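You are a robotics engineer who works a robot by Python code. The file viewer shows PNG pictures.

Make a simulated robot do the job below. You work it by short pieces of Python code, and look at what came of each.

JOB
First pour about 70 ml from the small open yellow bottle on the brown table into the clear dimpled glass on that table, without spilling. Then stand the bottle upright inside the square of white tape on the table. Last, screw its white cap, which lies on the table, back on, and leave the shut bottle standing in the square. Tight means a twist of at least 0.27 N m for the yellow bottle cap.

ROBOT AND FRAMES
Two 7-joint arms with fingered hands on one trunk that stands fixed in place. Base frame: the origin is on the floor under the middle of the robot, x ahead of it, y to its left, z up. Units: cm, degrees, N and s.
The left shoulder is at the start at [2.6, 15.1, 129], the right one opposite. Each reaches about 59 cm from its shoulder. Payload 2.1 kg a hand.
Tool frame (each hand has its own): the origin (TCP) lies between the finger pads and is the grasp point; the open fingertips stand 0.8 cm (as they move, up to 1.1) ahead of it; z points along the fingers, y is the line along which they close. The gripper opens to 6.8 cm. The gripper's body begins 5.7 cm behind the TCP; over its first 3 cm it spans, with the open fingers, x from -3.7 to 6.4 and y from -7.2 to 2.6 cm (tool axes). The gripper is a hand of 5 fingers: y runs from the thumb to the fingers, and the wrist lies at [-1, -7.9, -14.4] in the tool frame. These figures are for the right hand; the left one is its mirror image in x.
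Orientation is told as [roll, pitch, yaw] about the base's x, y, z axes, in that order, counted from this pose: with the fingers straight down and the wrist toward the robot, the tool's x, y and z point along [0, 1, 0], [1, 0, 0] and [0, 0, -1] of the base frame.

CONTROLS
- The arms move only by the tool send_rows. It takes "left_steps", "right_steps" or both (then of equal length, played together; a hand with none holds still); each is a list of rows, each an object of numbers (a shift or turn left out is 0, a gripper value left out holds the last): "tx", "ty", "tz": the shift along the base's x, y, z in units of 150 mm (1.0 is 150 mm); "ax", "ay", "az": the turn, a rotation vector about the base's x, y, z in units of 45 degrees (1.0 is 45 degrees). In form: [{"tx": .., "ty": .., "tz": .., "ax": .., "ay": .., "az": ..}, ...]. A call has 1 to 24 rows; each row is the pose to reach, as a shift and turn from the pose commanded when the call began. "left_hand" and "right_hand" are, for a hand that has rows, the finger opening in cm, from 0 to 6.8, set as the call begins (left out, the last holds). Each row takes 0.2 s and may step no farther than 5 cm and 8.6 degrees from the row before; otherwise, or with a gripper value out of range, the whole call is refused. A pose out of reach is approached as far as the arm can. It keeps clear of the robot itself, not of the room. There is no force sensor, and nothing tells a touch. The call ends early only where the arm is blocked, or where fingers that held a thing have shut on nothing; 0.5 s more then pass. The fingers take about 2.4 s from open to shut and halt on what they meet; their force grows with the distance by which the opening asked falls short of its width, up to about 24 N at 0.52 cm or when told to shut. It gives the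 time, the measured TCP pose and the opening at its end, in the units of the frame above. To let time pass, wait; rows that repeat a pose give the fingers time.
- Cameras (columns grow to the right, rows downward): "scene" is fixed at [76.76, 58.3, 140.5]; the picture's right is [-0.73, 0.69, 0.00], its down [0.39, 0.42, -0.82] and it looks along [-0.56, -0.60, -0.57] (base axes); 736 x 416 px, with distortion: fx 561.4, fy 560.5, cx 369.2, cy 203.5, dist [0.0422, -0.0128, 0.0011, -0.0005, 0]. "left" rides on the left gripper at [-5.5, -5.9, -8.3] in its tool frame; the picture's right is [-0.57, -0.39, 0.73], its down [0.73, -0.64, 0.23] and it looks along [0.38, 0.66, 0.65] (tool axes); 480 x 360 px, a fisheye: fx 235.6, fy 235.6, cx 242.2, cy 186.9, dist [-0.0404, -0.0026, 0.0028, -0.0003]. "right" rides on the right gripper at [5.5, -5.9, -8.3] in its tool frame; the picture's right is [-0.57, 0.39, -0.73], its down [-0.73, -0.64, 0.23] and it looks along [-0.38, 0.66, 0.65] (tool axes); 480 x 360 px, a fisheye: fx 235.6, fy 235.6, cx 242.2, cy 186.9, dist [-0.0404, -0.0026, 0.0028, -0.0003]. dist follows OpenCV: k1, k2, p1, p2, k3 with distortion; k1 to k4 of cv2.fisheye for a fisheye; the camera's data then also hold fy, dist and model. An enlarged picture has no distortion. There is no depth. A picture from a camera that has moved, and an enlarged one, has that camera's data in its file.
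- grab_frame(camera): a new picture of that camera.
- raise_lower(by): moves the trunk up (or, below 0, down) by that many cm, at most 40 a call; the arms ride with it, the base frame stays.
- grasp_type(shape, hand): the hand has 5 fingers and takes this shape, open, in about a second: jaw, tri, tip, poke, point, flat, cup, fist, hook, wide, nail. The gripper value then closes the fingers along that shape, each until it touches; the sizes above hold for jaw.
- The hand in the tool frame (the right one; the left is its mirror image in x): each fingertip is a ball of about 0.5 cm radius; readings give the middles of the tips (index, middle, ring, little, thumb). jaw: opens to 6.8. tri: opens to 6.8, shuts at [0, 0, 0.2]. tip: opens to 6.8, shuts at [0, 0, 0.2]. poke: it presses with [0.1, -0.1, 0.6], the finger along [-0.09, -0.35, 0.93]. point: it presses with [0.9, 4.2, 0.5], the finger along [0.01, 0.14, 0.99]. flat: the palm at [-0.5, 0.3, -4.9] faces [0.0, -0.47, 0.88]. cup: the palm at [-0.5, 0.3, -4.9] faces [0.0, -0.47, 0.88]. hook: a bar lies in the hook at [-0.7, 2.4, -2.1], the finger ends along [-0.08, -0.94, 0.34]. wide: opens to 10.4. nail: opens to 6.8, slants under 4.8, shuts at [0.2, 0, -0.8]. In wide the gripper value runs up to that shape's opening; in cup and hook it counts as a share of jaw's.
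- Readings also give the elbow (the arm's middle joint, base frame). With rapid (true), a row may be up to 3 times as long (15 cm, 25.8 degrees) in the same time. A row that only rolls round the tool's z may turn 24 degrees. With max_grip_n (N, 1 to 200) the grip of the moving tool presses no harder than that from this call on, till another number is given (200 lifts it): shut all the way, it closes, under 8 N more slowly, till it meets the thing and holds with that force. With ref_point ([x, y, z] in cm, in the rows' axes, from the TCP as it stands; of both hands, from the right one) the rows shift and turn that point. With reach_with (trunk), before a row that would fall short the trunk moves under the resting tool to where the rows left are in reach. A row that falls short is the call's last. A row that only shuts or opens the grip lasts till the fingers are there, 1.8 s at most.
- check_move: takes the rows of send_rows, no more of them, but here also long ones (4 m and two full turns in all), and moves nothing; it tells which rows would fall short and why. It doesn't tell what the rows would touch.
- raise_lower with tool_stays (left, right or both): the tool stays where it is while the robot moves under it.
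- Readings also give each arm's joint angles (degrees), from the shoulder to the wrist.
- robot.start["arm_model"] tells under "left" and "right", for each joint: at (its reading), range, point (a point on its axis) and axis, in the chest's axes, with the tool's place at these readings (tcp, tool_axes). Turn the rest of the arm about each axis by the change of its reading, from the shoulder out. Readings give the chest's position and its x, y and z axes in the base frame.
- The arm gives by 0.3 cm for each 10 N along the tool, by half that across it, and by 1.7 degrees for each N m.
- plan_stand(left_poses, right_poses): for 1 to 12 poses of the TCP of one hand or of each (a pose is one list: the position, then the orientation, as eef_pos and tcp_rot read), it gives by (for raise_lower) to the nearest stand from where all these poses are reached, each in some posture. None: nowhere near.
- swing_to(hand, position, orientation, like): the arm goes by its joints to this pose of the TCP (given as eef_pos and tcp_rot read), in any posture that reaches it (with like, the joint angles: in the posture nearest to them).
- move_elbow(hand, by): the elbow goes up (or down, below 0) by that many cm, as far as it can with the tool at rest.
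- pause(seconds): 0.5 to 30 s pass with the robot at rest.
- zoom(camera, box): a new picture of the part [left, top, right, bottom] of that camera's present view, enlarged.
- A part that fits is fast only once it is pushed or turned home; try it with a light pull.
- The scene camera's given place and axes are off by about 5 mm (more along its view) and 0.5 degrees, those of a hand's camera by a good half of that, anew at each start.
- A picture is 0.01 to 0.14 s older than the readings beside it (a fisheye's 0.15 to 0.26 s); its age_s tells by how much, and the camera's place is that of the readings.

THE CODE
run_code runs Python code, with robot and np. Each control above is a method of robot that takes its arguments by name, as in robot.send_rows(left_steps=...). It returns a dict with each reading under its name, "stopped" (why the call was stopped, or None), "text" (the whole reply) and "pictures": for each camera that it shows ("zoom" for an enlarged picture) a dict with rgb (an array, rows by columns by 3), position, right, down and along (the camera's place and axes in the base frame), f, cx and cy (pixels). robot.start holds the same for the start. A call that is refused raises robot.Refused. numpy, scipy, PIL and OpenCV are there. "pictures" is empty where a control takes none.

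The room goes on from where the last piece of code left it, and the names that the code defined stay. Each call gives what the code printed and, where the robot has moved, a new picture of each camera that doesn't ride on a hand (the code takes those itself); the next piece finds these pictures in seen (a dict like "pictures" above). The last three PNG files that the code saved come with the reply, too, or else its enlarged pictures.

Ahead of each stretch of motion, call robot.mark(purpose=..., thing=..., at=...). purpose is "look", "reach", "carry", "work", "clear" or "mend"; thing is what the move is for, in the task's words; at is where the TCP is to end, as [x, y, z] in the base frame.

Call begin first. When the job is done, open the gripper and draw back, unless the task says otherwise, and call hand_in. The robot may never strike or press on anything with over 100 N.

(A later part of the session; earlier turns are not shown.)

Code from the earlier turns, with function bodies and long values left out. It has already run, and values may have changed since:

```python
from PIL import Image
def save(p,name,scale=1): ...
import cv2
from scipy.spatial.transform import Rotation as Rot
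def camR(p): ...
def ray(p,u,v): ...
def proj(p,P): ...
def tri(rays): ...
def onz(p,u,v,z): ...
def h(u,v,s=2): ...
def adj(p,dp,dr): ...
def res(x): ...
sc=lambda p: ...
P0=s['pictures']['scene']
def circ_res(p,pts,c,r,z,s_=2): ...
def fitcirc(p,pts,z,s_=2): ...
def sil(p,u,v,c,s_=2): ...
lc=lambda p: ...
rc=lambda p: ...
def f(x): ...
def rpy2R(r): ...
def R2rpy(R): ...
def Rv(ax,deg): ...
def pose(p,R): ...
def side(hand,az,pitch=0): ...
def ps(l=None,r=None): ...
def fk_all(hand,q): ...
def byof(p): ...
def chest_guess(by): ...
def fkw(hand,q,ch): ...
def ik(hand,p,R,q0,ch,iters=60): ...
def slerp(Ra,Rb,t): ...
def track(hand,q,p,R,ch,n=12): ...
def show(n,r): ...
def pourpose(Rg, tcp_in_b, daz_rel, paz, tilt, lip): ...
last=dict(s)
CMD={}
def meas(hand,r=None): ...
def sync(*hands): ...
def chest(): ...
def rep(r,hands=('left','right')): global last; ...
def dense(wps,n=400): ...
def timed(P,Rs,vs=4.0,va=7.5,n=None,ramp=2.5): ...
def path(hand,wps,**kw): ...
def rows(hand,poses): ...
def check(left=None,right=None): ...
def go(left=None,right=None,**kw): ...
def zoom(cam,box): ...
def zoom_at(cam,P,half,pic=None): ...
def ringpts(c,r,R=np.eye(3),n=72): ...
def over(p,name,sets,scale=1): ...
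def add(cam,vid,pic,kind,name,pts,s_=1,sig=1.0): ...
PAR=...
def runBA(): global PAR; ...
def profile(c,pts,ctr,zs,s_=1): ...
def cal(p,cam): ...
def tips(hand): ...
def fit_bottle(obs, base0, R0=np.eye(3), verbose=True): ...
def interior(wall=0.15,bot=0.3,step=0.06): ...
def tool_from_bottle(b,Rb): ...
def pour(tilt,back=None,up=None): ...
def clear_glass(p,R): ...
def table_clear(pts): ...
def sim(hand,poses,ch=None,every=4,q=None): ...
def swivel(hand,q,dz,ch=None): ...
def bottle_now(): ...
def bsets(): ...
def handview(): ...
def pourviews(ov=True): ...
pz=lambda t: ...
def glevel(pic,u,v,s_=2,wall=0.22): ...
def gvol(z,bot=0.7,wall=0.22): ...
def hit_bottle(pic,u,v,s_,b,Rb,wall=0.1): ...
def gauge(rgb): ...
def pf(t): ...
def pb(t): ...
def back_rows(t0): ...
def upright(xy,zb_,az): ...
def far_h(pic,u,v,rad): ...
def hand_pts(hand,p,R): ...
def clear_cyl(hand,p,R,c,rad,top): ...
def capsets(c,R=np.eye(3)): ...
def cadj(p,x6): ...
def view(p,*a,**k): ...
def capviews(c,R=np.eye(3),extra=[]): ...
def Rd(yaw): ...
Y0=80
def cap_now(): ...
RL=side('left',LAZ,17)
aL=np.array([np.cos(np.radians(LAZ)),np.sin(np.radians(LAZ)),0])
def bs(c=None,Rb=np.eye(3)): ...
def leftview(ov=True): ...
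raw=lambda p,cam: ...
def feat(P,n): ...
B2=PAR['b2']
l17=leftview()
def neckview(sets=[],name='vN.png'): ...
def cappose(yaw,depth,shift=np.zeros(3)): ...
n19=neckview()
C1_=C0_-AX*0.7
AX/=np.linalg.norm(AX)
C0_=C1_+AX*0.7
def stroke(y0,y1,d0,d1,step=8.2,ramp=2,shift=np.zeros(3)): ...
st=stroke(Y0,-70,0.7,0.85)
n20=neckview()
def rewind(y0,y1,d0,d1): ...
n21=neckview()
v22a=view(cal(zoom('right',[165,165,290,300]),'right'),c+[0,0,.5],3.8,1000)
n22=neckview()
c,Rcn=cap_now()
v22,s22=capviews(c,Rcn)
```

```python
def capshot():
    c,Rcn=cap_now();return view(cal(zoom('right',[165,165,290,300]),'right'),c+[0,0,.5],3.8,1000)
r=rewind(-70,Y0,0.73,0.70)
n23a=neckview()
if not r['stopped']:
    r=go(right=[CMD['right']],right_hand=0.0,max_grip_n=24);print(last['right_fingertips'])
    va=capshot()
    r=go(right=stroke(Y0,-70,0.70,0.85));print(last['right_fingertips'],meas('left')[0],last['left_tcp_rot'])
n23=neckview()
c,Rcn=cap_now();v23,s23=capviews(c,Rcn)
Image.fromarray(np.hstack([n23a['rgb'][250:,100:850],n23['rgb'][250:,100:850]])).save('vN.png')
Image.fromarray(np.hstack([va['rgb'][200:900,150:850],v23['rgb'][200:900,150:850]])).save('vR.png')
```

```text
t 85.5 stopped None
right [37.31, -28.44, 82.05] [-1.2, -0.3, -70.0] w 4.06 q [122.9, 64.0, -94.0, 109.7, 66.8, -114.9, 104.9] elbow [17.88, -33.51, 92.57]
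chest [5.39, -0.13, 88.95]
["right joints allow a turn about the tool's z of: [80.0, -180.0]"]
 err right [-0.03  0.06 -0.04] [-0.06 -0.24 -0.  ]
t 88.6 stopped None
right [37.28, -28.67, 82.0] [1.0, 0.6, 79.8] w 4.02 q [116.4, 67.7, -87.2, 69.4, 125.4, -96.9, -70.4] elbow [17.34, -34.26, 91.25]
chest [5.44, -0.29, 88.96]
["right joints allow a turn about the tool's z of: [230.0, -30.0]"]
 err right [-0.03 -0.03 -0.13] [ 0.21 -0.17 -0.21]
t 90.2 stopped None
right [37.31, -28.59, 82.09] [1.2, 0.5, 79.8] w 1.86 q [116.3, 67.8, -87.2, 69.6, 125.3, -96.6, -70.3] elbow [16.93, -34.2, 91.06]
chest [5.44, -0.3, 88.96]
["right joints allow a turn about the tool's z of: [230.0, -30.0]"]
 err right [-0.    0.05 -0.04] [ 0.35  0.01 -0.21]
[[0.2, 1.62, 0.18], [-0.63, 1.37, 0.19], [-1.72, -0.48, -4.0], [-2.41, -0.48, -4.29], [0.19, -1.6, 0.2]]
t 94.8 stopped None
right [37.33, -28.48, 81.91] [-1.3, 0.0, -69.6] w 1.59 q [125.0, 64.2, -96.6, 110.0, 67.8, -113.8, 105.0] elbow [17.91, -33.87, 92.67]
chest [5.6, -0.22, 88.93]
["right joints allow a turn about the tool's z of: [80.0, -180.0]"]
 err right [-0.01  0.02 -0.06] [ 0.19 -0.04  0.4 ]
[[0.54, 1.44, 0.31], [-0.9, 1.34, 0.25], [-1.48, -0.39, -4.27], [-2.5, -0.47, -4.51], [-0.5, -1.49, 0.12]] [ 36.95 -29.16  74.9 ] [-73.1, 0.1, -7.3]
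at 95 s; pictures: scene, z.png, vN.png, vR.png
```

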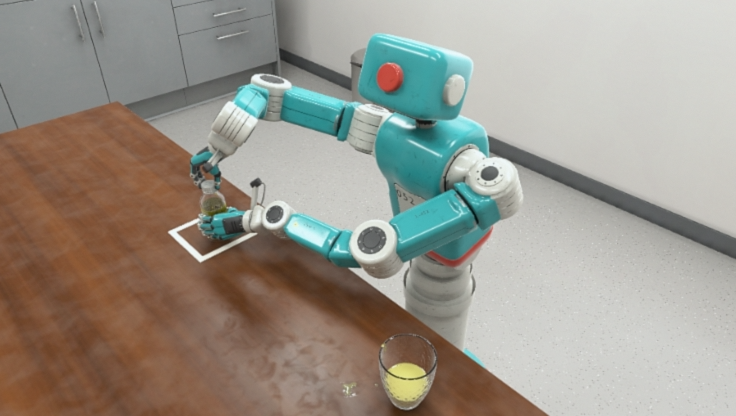

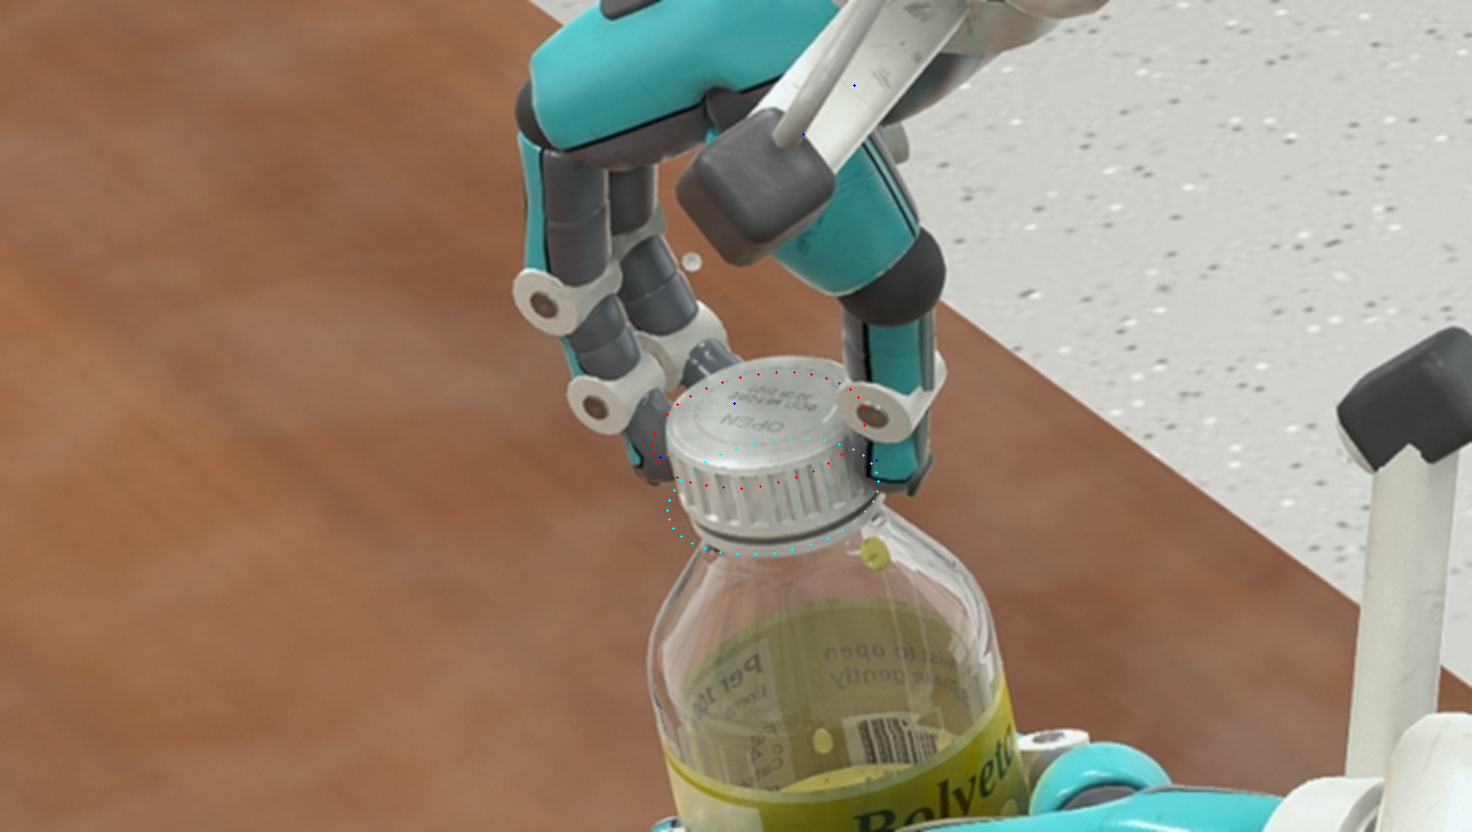

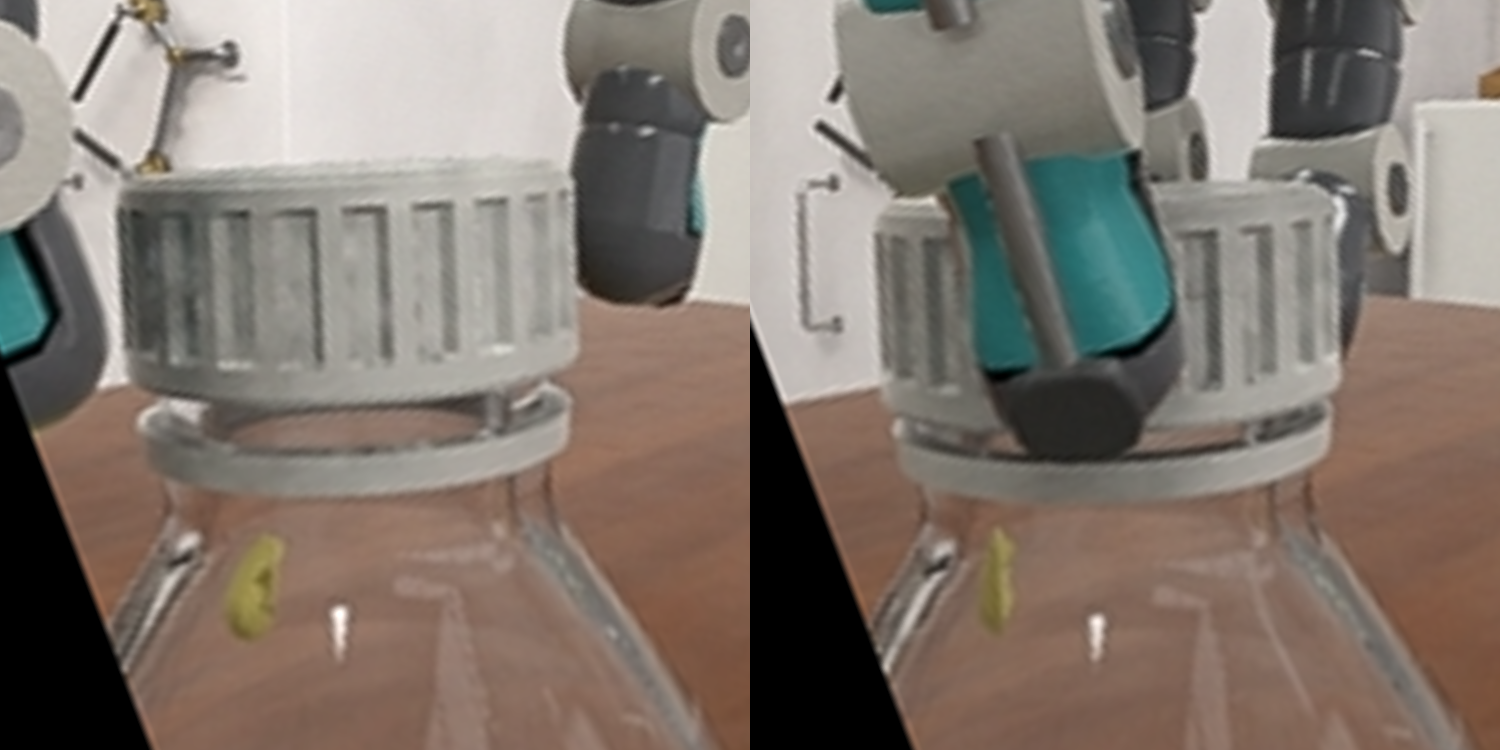

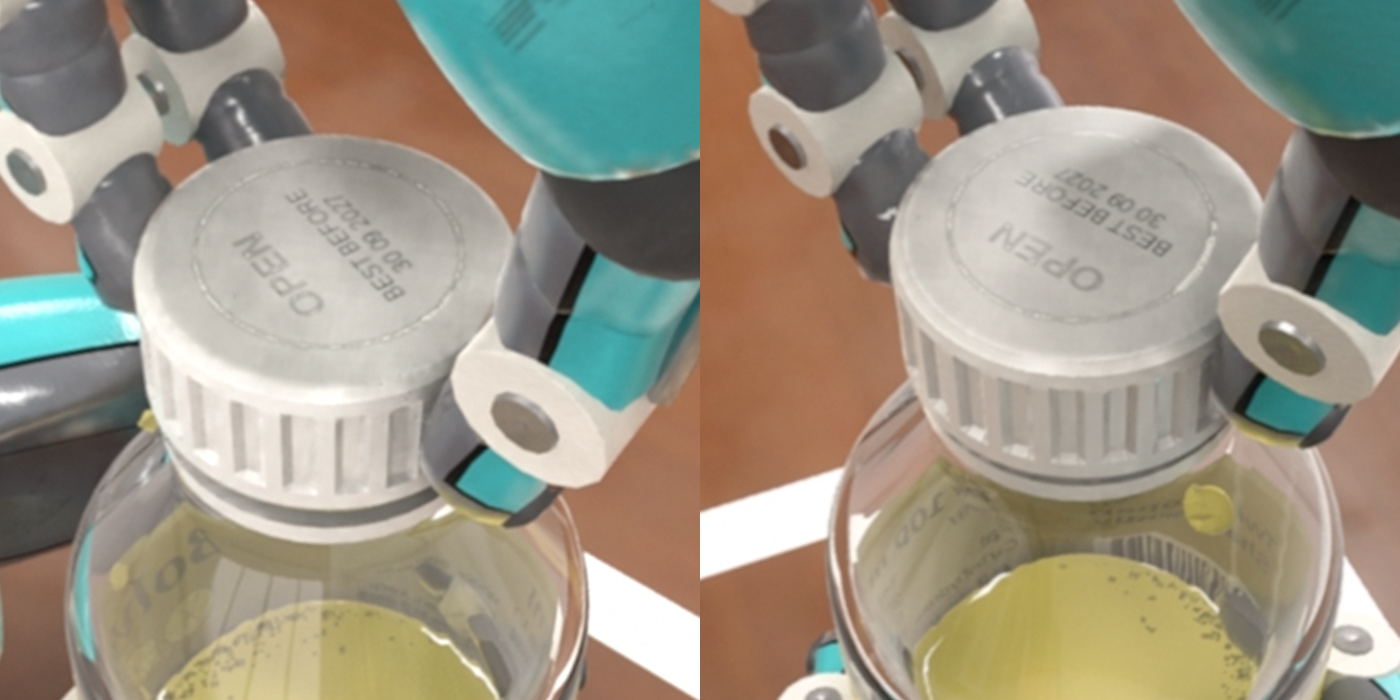

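```python
def topview(pic,ctr,size=500,half=1.7):
    # look straight down on the cap's top plane, base axes (x up, y left)
    g=np.linspace(half,-half,size);X=np.array([[ctr+[a,b_,0] for b_ in g] for a in g]).reshape(-1,3)
    Y=(X-pic['position'])@camR(pic);m=(Y[:,:2]/Y[:,2:]*pic['f']+[pic['cx'],pic['cy']]).reshape(size,size,2).astype(np.float32)
    return cv2.remap(pic['rgb'],m[...,0],m[...,1],cv2.INTER_CUBIC)
def state():
    c,Rcn=cap_now();v=capshot();t=topview(v,c+[0,0,1.2]);l=leftview(False)
    return dict(v=v,top=t,l=l,n=neckview())
st23=state()
r=go(right=stroke(-70,-90,0.85,0.87,step=5));print(last['right_fingertips'],meas('left')[0],last['left_tcp_rot'],last['left_fingertips'])
st24=state()
def cmp(a,b):
    Image.fromarray(np.vstack([np.hstack([a['top'],b['top']]),cv2.resize(np.hstack([a['v']['rgb'][200:900,150:850],b['v']['rgb'][200:900,150:850]]),(1000,500))])).save('top.png')
    Image.fromarray(np.hstack([a['l']['rgb'][200:1000,250:900],b['l']['rgb'][200:1000,250:900]])).save('vL.png')
    Image.fromarray(np.hstack([a['n']['rgb'][250:,100:850],b['n']['rgb'][250:,100:850]])).save('vN.png')
cmp(st23,st24)
```

```text
t 96.3 stopped None
right [37.36, -28.5, 81.88] [-1.2, -0.6, -89.6] w 1.51 q [137.1, 55.3, -115.9, 101.2, 79.3, -114.0, 124.4] elbow [19.24, -31.5, 95.85]
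chest [5.59, -0.2, 88.96]
["right joints allow a turn about the tool's z of: [60.0, -210.0]"]
 err right [-0.    0.   -0.07] [ 0.03 -0.06  0.39]
[[0.49, 1.36, 0.22], [-0.69, 1.39, 0.36], [-1.48, -0.39, -4.27], [-2.5, -0.47, -4.51], [-0.83, -1.53, 0.01]] [ 36.97 -29.28  75.  ] [-73.0, 0.0, -7.5] [[-0.44, 2.18, 0.43], [0.58, 2.33, 0.3], [1.88, 2.48, -0.03], [2.78, 2.24, -0.79], [0.12, -2.41, 0.19]]
at 96 s; pictures: scene, top.png, vL.png, vN.png
```

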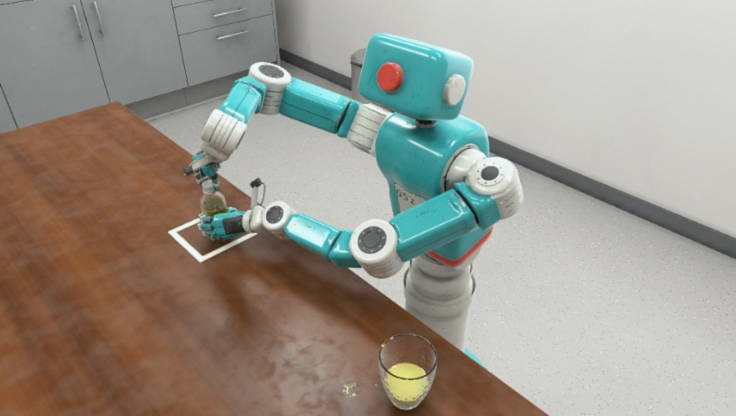

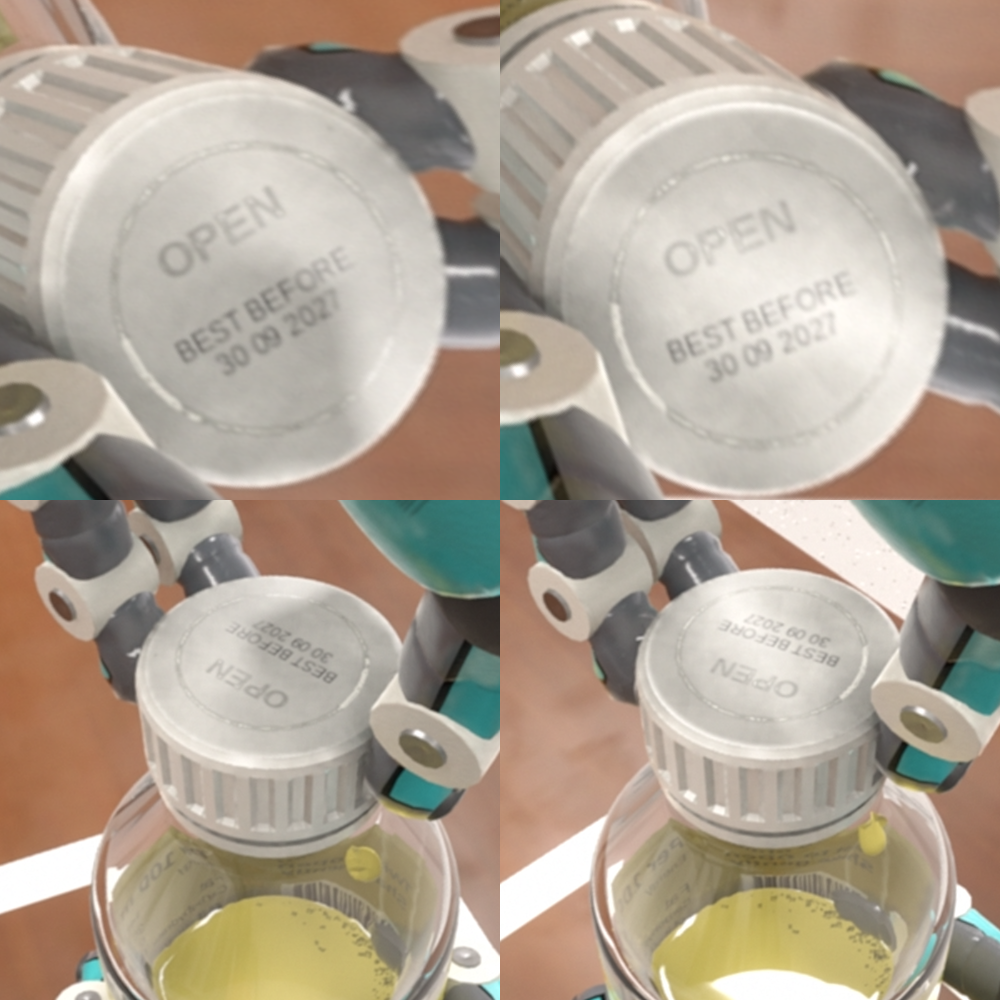

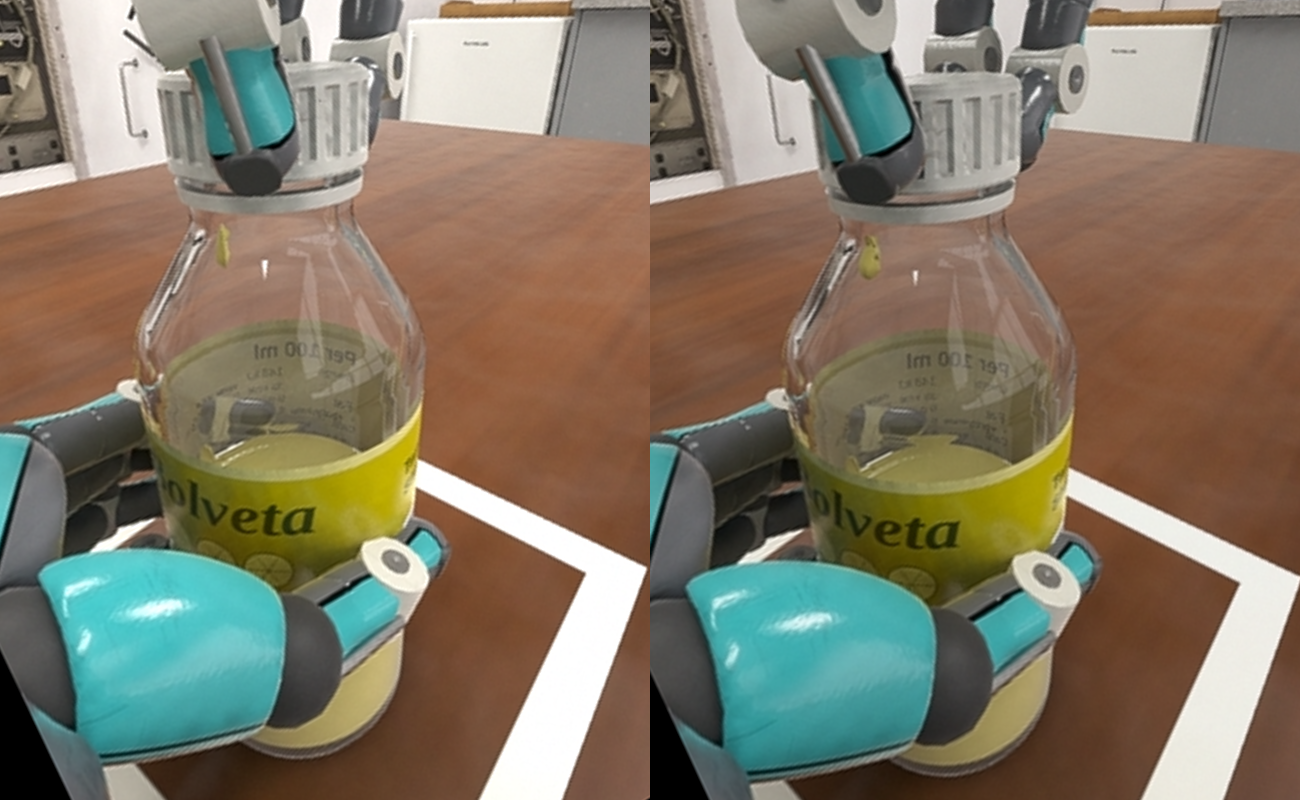

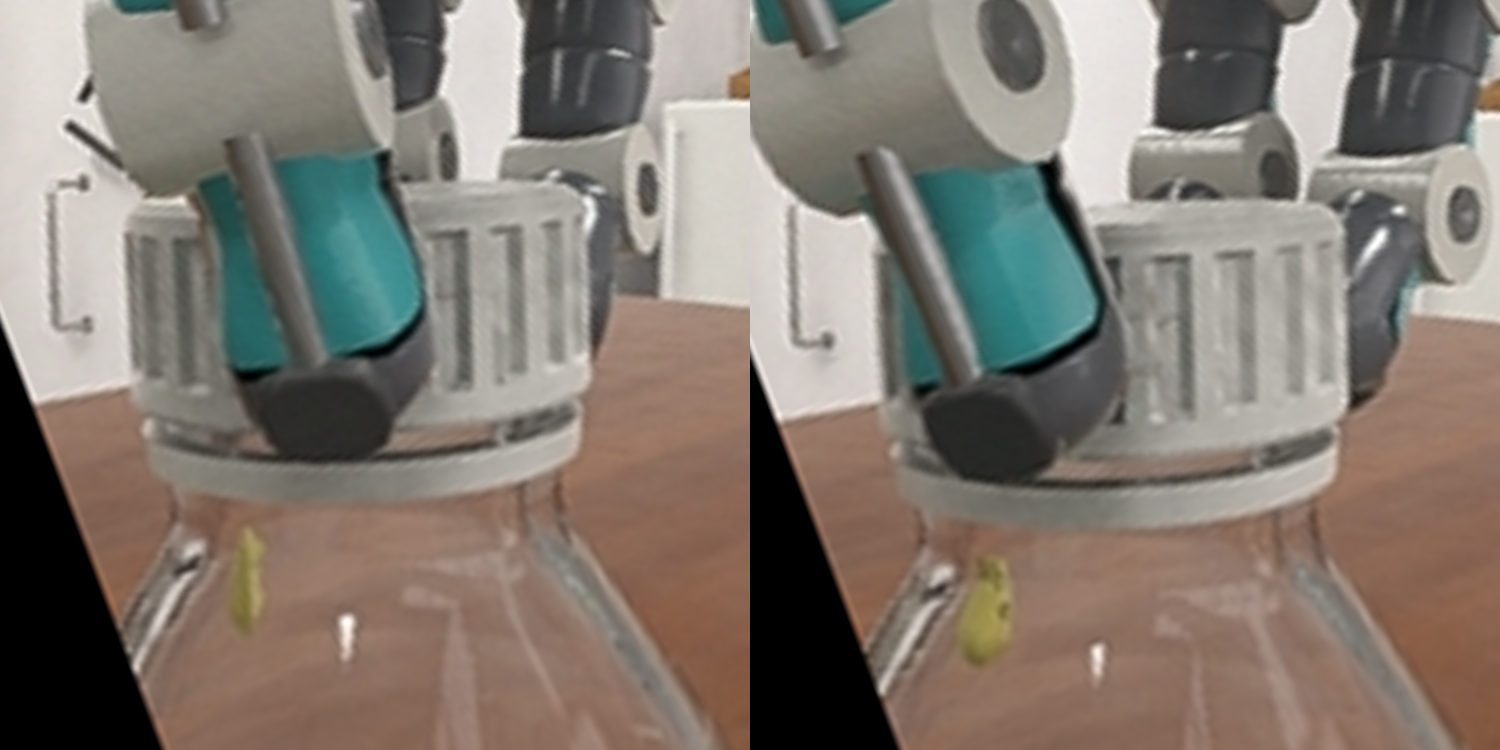

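```python
r=go(right=stroke(-90,-108,0.87,0.88,step=5));print(last['right_fingertips'],meas('left')[0],last['left_tcp_rot'],last['left_fingertips'])
st25=state();cmp(st24,st25)
```

```text
t 98.0 stopped None
right [37.3, -28.42, 81.85] [-0.8, -1.3, -107.3] w 1.47 q [139.3, 48.1, -123.5, 91.7, 89.3, -115.4, 138.1] elbow [20.6, -29.45, 97.28]
chest [5.41, -0.2, 89.03]
["right joints allow a turn about the tool's z of: [40.0, -230.0]"]
 err right [-0.08  0.09 -0.09] [-0.36 -0.1   0.7 ]
[[0.47, 1.17, 0.2], [-0.73, 1.24, 0.06], [-1.48, -0.39, -4.27], [-2.5, -0.47, -4.51], [-1.12, -1.33, 0.01]] [ 37.07 -29.05  74.85] [-72.9, -0.1, -7.5] [[-0.44, 2.18, 0.43], [0.72, 2.27, 0.3], [1.95, 2.53, 0.02], [2.85, 2.19, -0.82], [-0.05, -2.42, 0.2]]
at 98 s; pictures: scene, top.png, vL.png, vN.png
```

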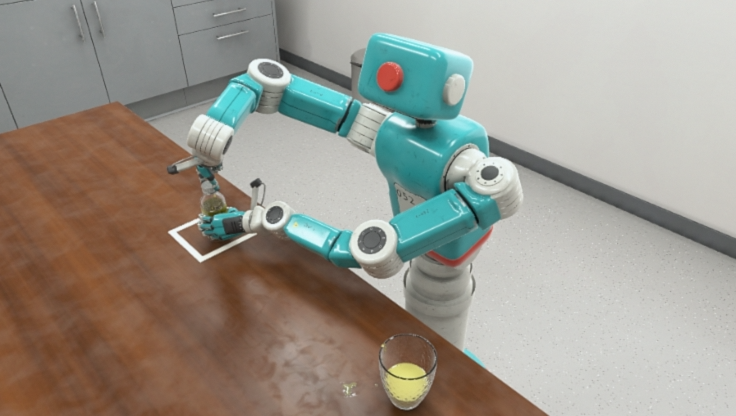

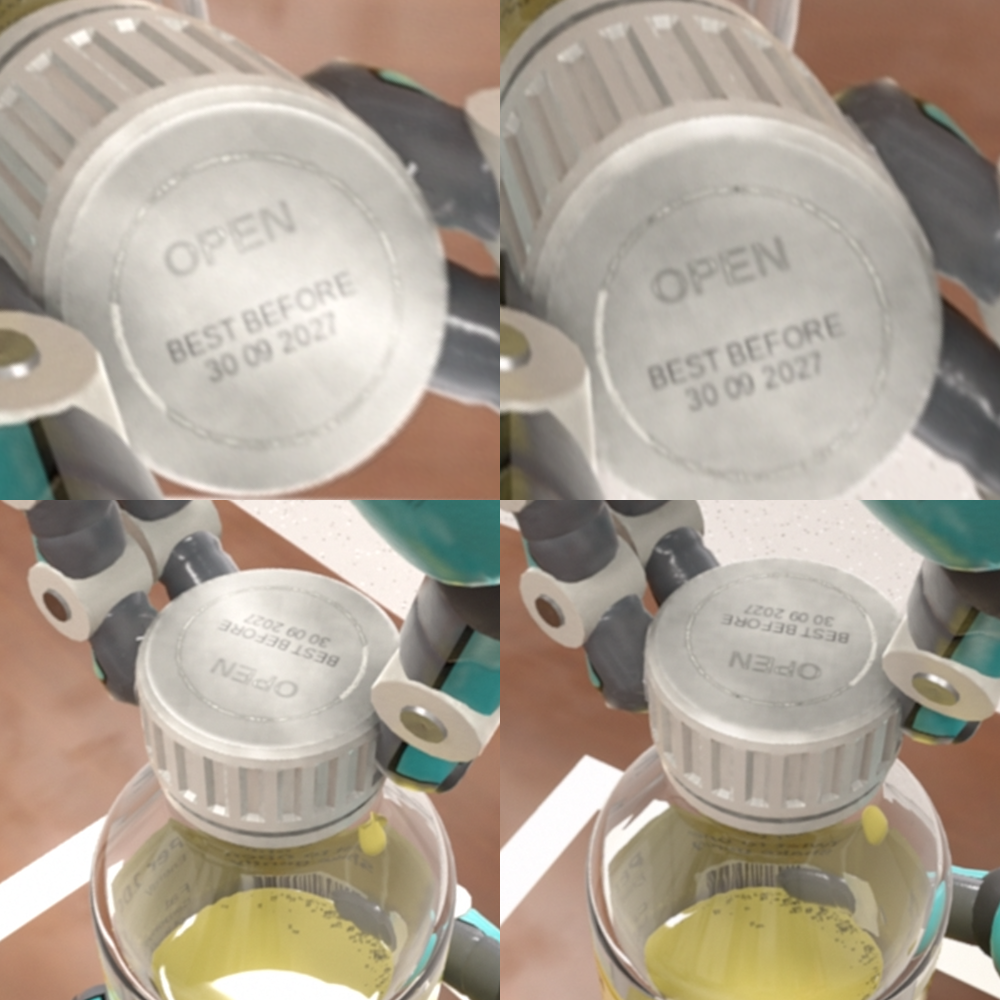

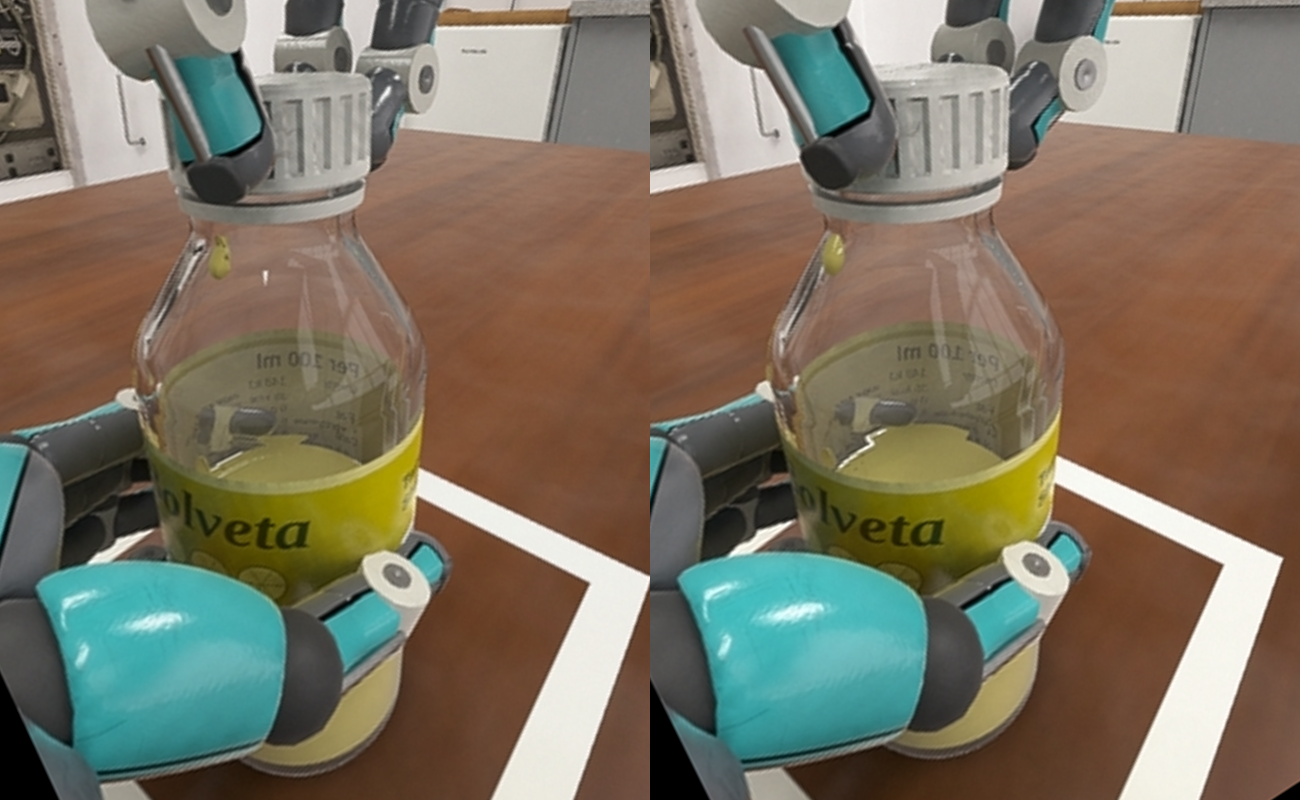

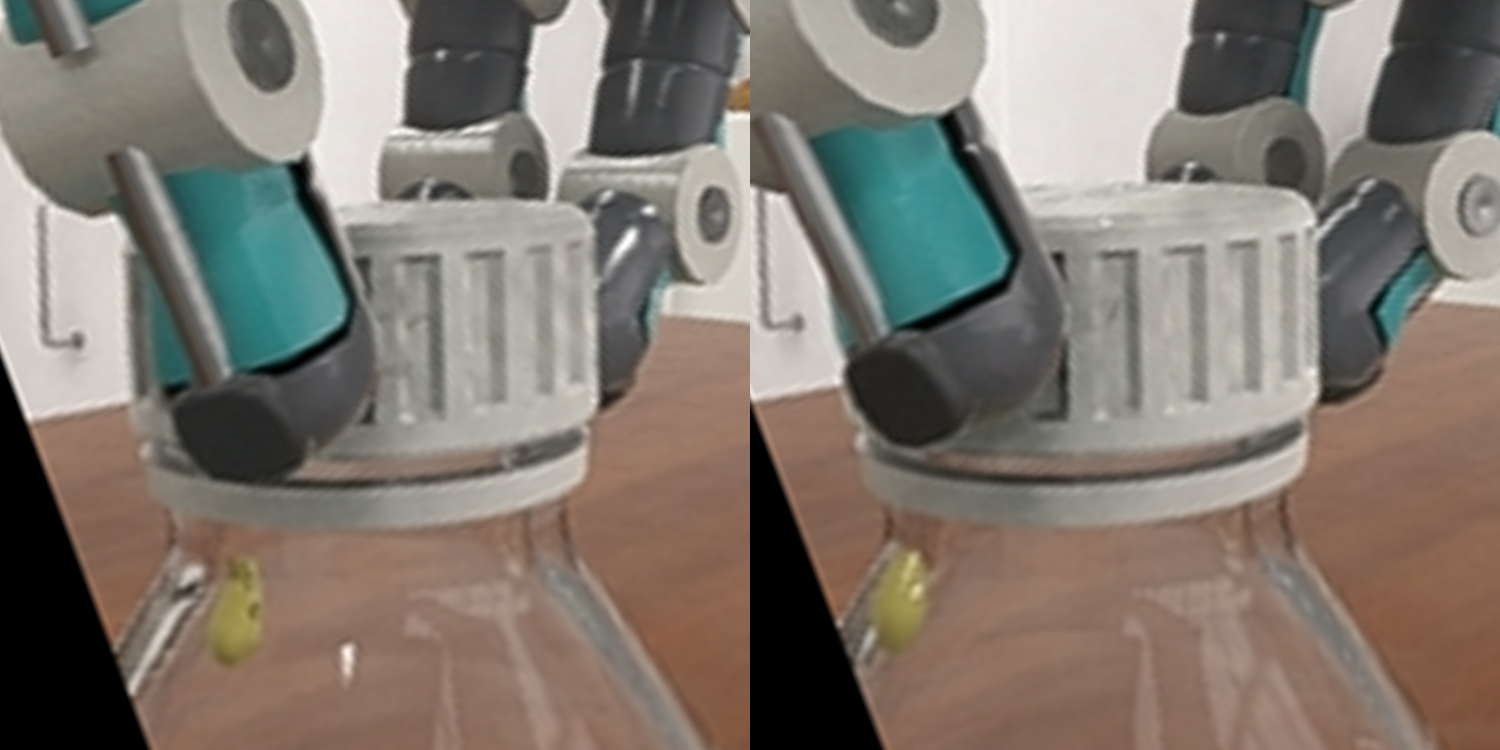

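```python
def camdir(v,u,w):
    d=ray(v,u,w)[1];Cc=Rot.from_rotvec(np.radians(v['C0']@PAR['left'][3:])*0).as_matrix()@v['C0'];return Cc.T@d
def match(a,b,box,m=45):
    x0,y0,x1,y1=box;A=cv2.cvtColor(a['rgb'],cv2.COLOR_RGB2GRAY)[y0:y1,x0:x1];X0,Y0_=max(0,x0-m),max(0,y0-m)
    Bm=cv2.cvtColor(b['rgb'],cv2.COLOR_RGB2GRAY)[Y0_:y1+m,X0:x1+m];res=cv2.matchTemplate(Bm,A,cv2.TM_CCOEFF_NORMED);_,sc_,_,(i,j)=cv2.minMaxLoc(res)
    cx,cy=(x0+x1)/2,(y0+y1)/2;da=a['C0']@camdir(a,cx,cy);db=a['C0']@camdir(b,cx+X0+i-x0,cy+Y0_+j-y0)
    return round(float(np.degrees(np.arctan2(da[1],da[0])-np.arctan2(db[1],db[0]))),2),round(sc_,2)
for nm,b2 in(('set on',n19),('stroke1',n20),('open1',n21),('stroke2',n22),('open2',n23a),('-70',st23['n']),('-90',st24['n']),('-108',st25['n'])):
    print(nm,match(n22,b2,(865,385,945,415)),match(n22,b2,(830,315,940,375)))
Lload=robot.grab_frame(camera='left')['pictures']['left'];Rload=robot.grab_frame(camera='right')['pictures']['right']
save(Rload,'R.png',2)
```

```text
set on (0.03, 0.99) (-0.02, 0.99)
stroke1 (-0.03, 0.97) (-0.07, 1.0)
open1 (0.06, 0.99) (1.16, 0.95)
stroke2 (0.0, 1.0) (0.0, 1.0)
open2 (0.04, 0.97) (1.21, 0.94)
-70 (-0.3, 0.98) (-0.38, 0.99)
-90 (-0.48, 0.98) (-0.47, 0.99)
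-108 (2.17, 0.43) (2.29, 0.89)
at 98 s; pictures: R.png
```

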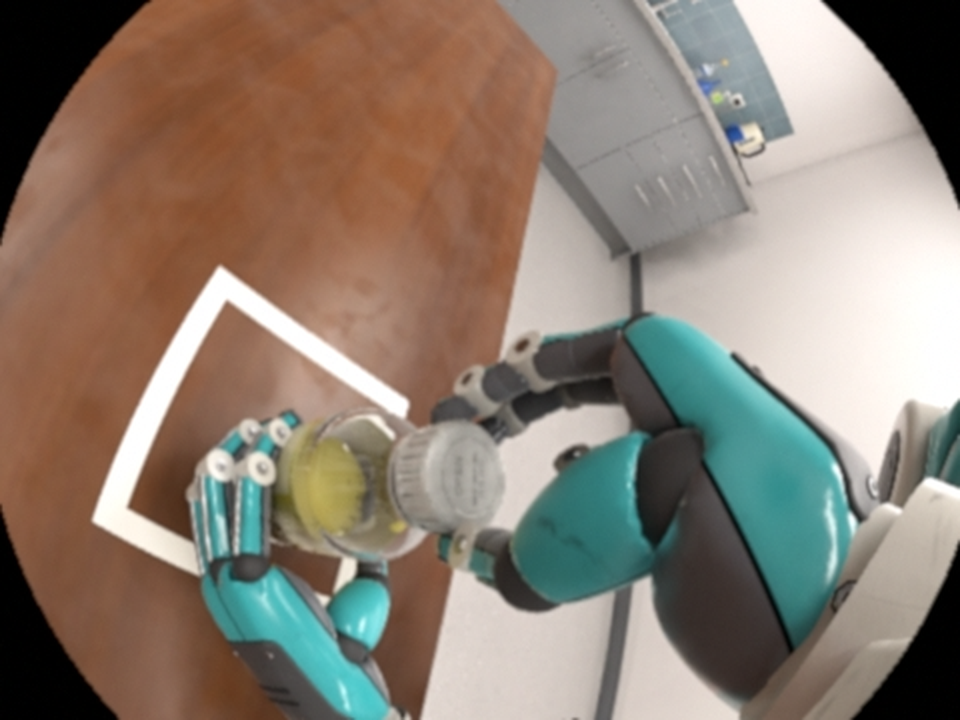

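```python
for nm,b2 in(('-70',st23['l']),('-90',st24['l']),('-108',st25['l'])):
    print(nm,[match(l17,b2,bx,25) for bx in((60,190,190,280),(120,300,300,380),(990,205,1080,320),(880,150,1000,225))])
```

```text
-70 [(-0.28, 0.97), (-0.33, 0.97), (-0.33, 0.86), (-0.37, 0.94)]
-90 [(-0.48, 0.97), (-0.59, 0.96), (-0.51, 0.85), (-0.58, 0.96)]
-108 [(-0.09, 0.55), (-0.43, 0.72), (-0.71, 0.86), (-0.67, 0.98)]
at 98 s; pictures: none, as the robot has not moved
```

```python
pc=CMD['right'][0];endR=np.array([35,-42,87.])
pr=path('right',[(pc+[0,0,2.8],Rd(-85)),(pc+[-.8,-5,4.6],Rd(-62)),(endR,Rd(-40))],vs=2.5,va=7.5)
print([clear_cyl('right',*x,np.array([37.35,-28.5]),1.45,82.4) for x in pr]);check(right=pr)
robot.mark(purpose='clear',thing='white cap',at=[float(v) for v in endR])
r=go(right=[CMD['right']],right_hand=4.8);print(last['left_tcp_rot'],last['right_fingertips'])
r=go(right=pr)
l26=leftview(False);print([match(l17,l26,bx,25) for bx in((60,190,190,280),(120,300,300,380),(990,205,1080,320),(880,150,1000,225))])
n26=neckview()
s26=cal(zoom_at('scene',np.r_[B2,79],38,P0),'scene');save(s26,'z.png',2)
```

```text
[1.8, 1.8, 2.0, 2.4, 2.8, 2.8, 3.1, 3.8, 5.1, 7.1, 9.2, 10.6, 11.1]
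every row is in reach
right fingertips at the last pose, as now bent (base frame): [[36.2, -42.4, 86.8], [35.5, -43.3, 86.9], [33.7, -43.0, 91.3], [33.1, -43.7, 91.6], [33.3, -42.0, 87.0]]
t 99.5 stopped None
right [37.55, -28.47, 82.0] [-1.1, -1.1, -107.7] w 4.77 q [139.2, 47.9, -123.4, 91.1, 89.7, -115.6, 138.1] elbow [20.91, -29.72, 97.18]
chest [5.39, -0.2, 89.03]
["right joints allow a turn about the tool's z of: [40.0, -230.0]"]
 err right [0.17 0.04 0.06] [-0.08  0.13  0.29]
[-73.0, 0.0, -7.0] [[0.65, 2.83, 0.24], [-0.64, 2.85, 0.19], [-1.61, -0.51, -3.69], [-2.48, -0.51, -4.09], [-0.09, -2.91, 0.24]]
t 102.4 stopped None
right [35.02, -41.89, 86.9] [0.1, 0.2, -40.0] w 4.77 q [156.5, 84.9, -114.0, 90.4, 69.4, -91.5, 38.7] elbow [10.33, -36.4, 91.49]
chest [5.37, -0.31, 89.06]
["right joints allow a turn about the tool's z of: [100.0, -80.0]"]
 err right [ 0.02  0.11 -0.1 ] [ 0.21  0.09 -0.  ]
[(0.02, 0.97), (-0.02, 0.98), (-0.01, 0.96), (-0.04, 0.95)]
at 102 s; pictures: scene, vL.png, vN.png, z.png
```

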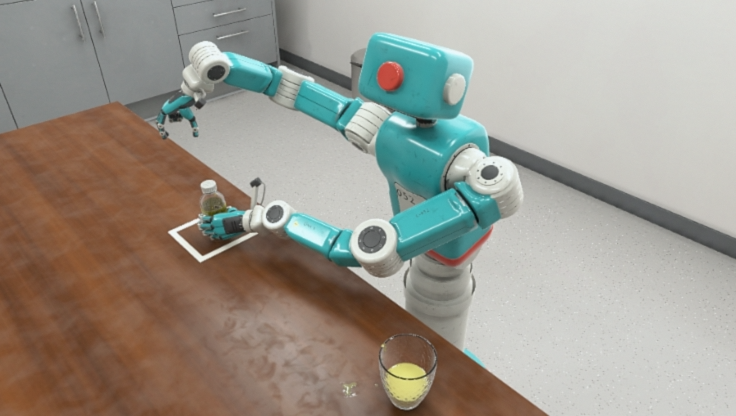

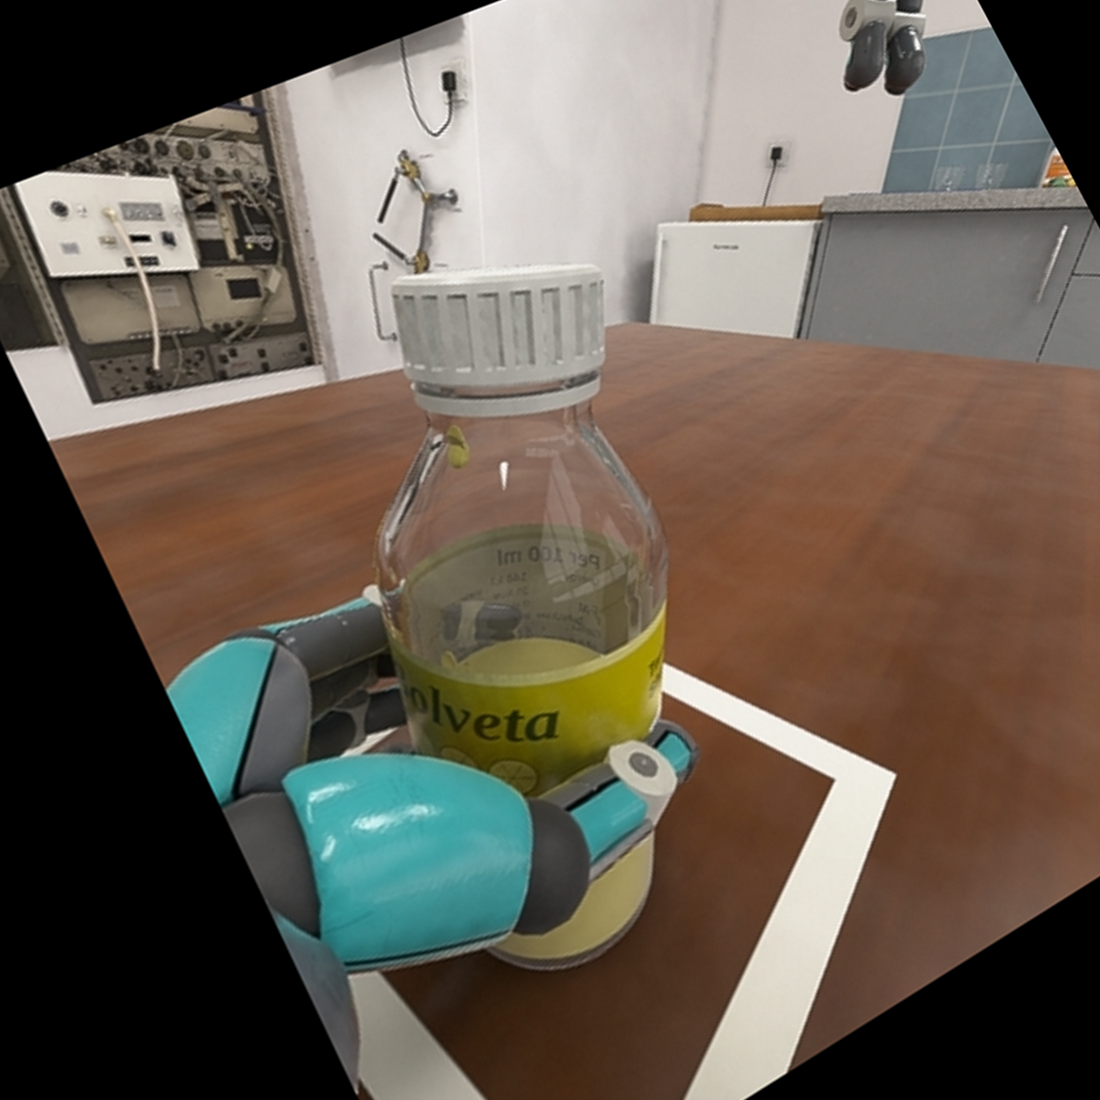

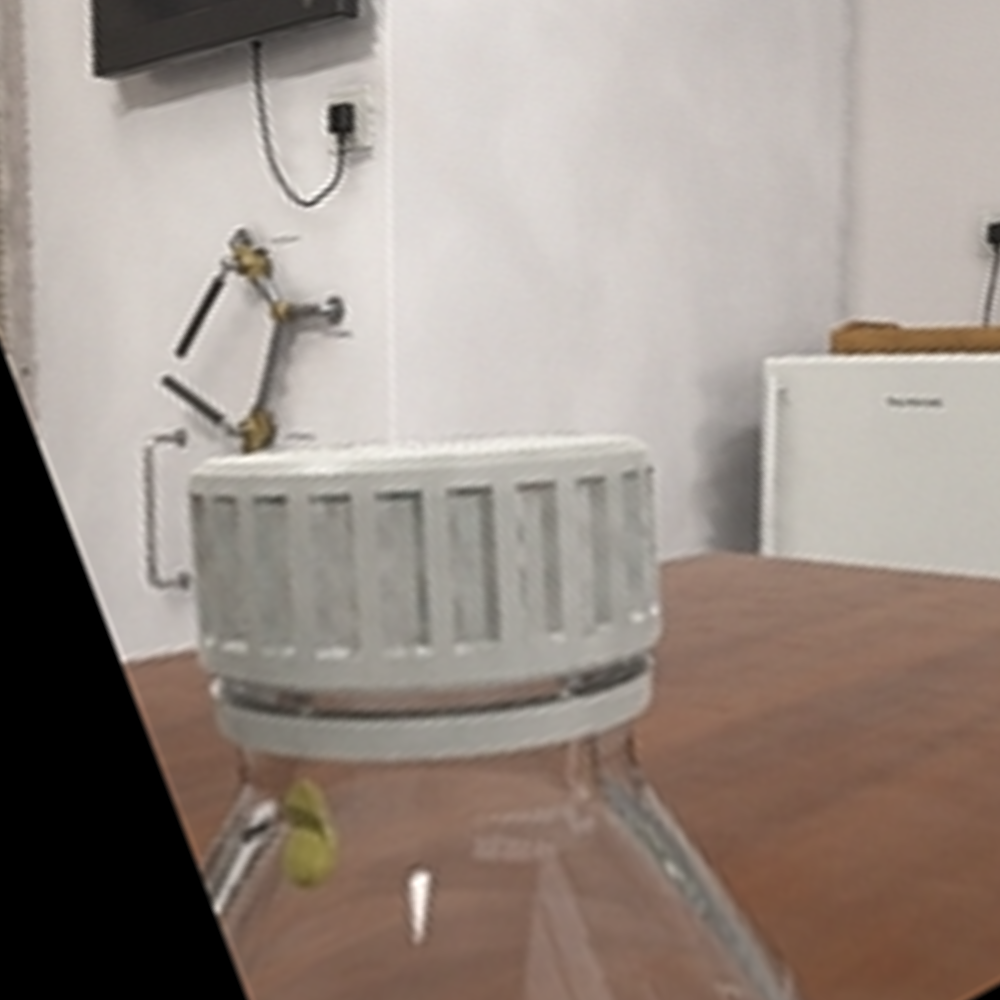

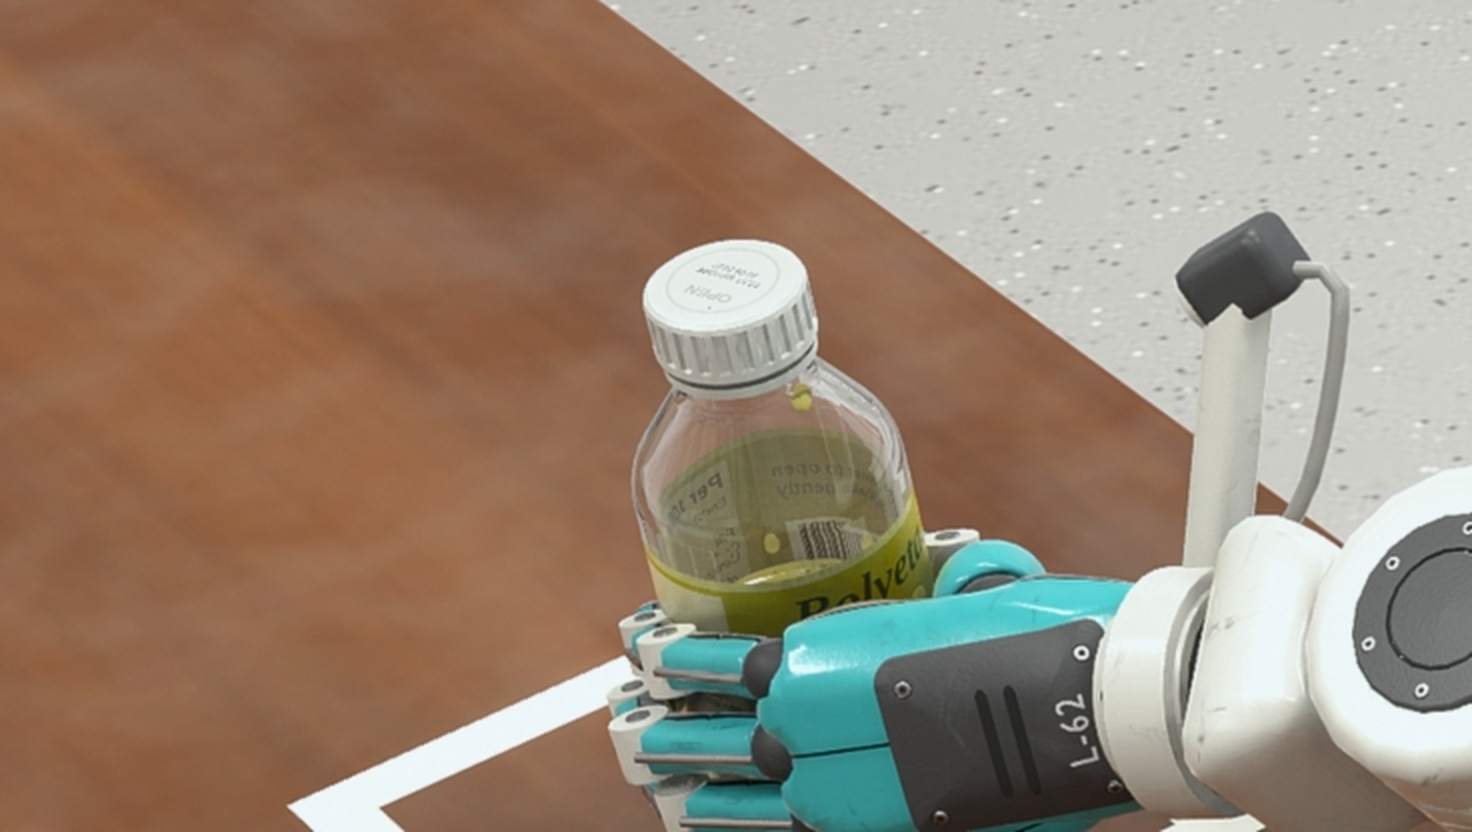

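```python
pc=CMD['left'][0];endL=np.array([38.6,-16,83.])
robot.mark(purpose='clear',thing='small open yellow bottle',at=[float(v) for v in endL])
r=go(left=[CMD['left']],left_hand=6.8);print(last['left_fingertips'])
pl=path('left',[(pc-aL*5+[0,0,2.2],RL),(endL,side('left',-92,17))],vs=2.3,va=7)
q=sim('left',pl,every=2);print([clear_cyl('left',*x,B2+[0,.35],2.37,82.4) for x in pl])
r=go(left=pl)
sA=cal(zoom('scene',[160,170,270,270]),'scene');save(sA,'z.png',2)
sB=cal(zoom('scene',[315,320,465,416]),'scene');save(sB,'g.png',2)
lF=robot.grab_frame(camera='left')['pictures']['left'];save(view(cal(lF,'left'),np.r_[B2,75],12,900),'vL.png')
```

```text
t 103.7 stopped None
left [37.03, -29.18, 74.94] [-73.0, 0.1, -7.0] w 6.51 q [74.3, -20.0, -83.4, 60.3, 4.0, -23.9, 136.5] elbow [24.17, 5.13, 79.59]
chest [5.42, -0.31, 89.06]
["left joints allow a turn about the tool's z of: [20.0, -20.0]"]
 err left [ 0.    0.07 -0.01] [ 0.01  0.1  -0.  ]
[[-0.37, 3.75, 0.23], [0.6, 3.94, 0.36], [1.86, 4.04, 0.03], [2.87, 3.7, -1.12], [0.04, -4.0, 0.11]]
0 [ 37.08 -28.86  75.1 ] [ 75. -19. -84.  61.   5. -24. 136.] 0.0 elb [24.75  5.36 79.63] wr [ 30.92 -13.96  78.36] tbl 4.9
2 [ 37.45 -25.84  76.37] [ 77. -10. -84.  74.   9. -28. 136.] 0.0 elb [26.32  8.77 79.82] wr [ 31.33 -10.93  79.63] tbl 5.9
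4 [ 37.88 -22.24  78.33] [ 80.  -0. -83.  88.  13. -33. 136.] 0.0 elb [27.49 12.48 80.64] wr [31.54 -7.42 81.59] tbl 6.7
6 [ 38.28 -18.85  80.64] [ 84.   8. -81.  98.  16. -38. 137.] 0.0 elb [28.05 15.66 81.8 ] wr [31.37 -4.28 83.9 ] tbl 7.8
8 [ 38.57 -16.31  82.72] [ 87.  14. -80. 105.  20. -42. 137.] 0.0 elb [28.23 17.92 83.06] wr [31.19 -1.97 85.99] tbl 9.1
9 [ 38.6 -16.   83. ] [ 87.  15. -79. 106.  21. -42. 137.] 0.0 elb [28.24 18.19 83.24] wr [31.17 -1.7  86.26] tbl 9.3
[0.9, 1.0, 1.6, 2.7, 4.2, 5.7, 7.3, 8.7, 9.5, 9.8]
t 106.0 stopped None
left [38.54, -15.79, 82.92] [-73.0, -0.1, -2.0] w 6.45 q [87.1, 15.6, -79.3, 107.4, 20.4, -42.4, 137.3] elbow [28.0, 18.63, 82.99]
chest [5.42, -0.18, 89.0]
["left joints allow a turn about the tool's z of: [140.0, -140.0]"]
 err left [-0.06  0.21 -0.08] [-0.  -0.1 -0. ]
at 106 s; pictures: scene, z.png, g.png, vL.png
```

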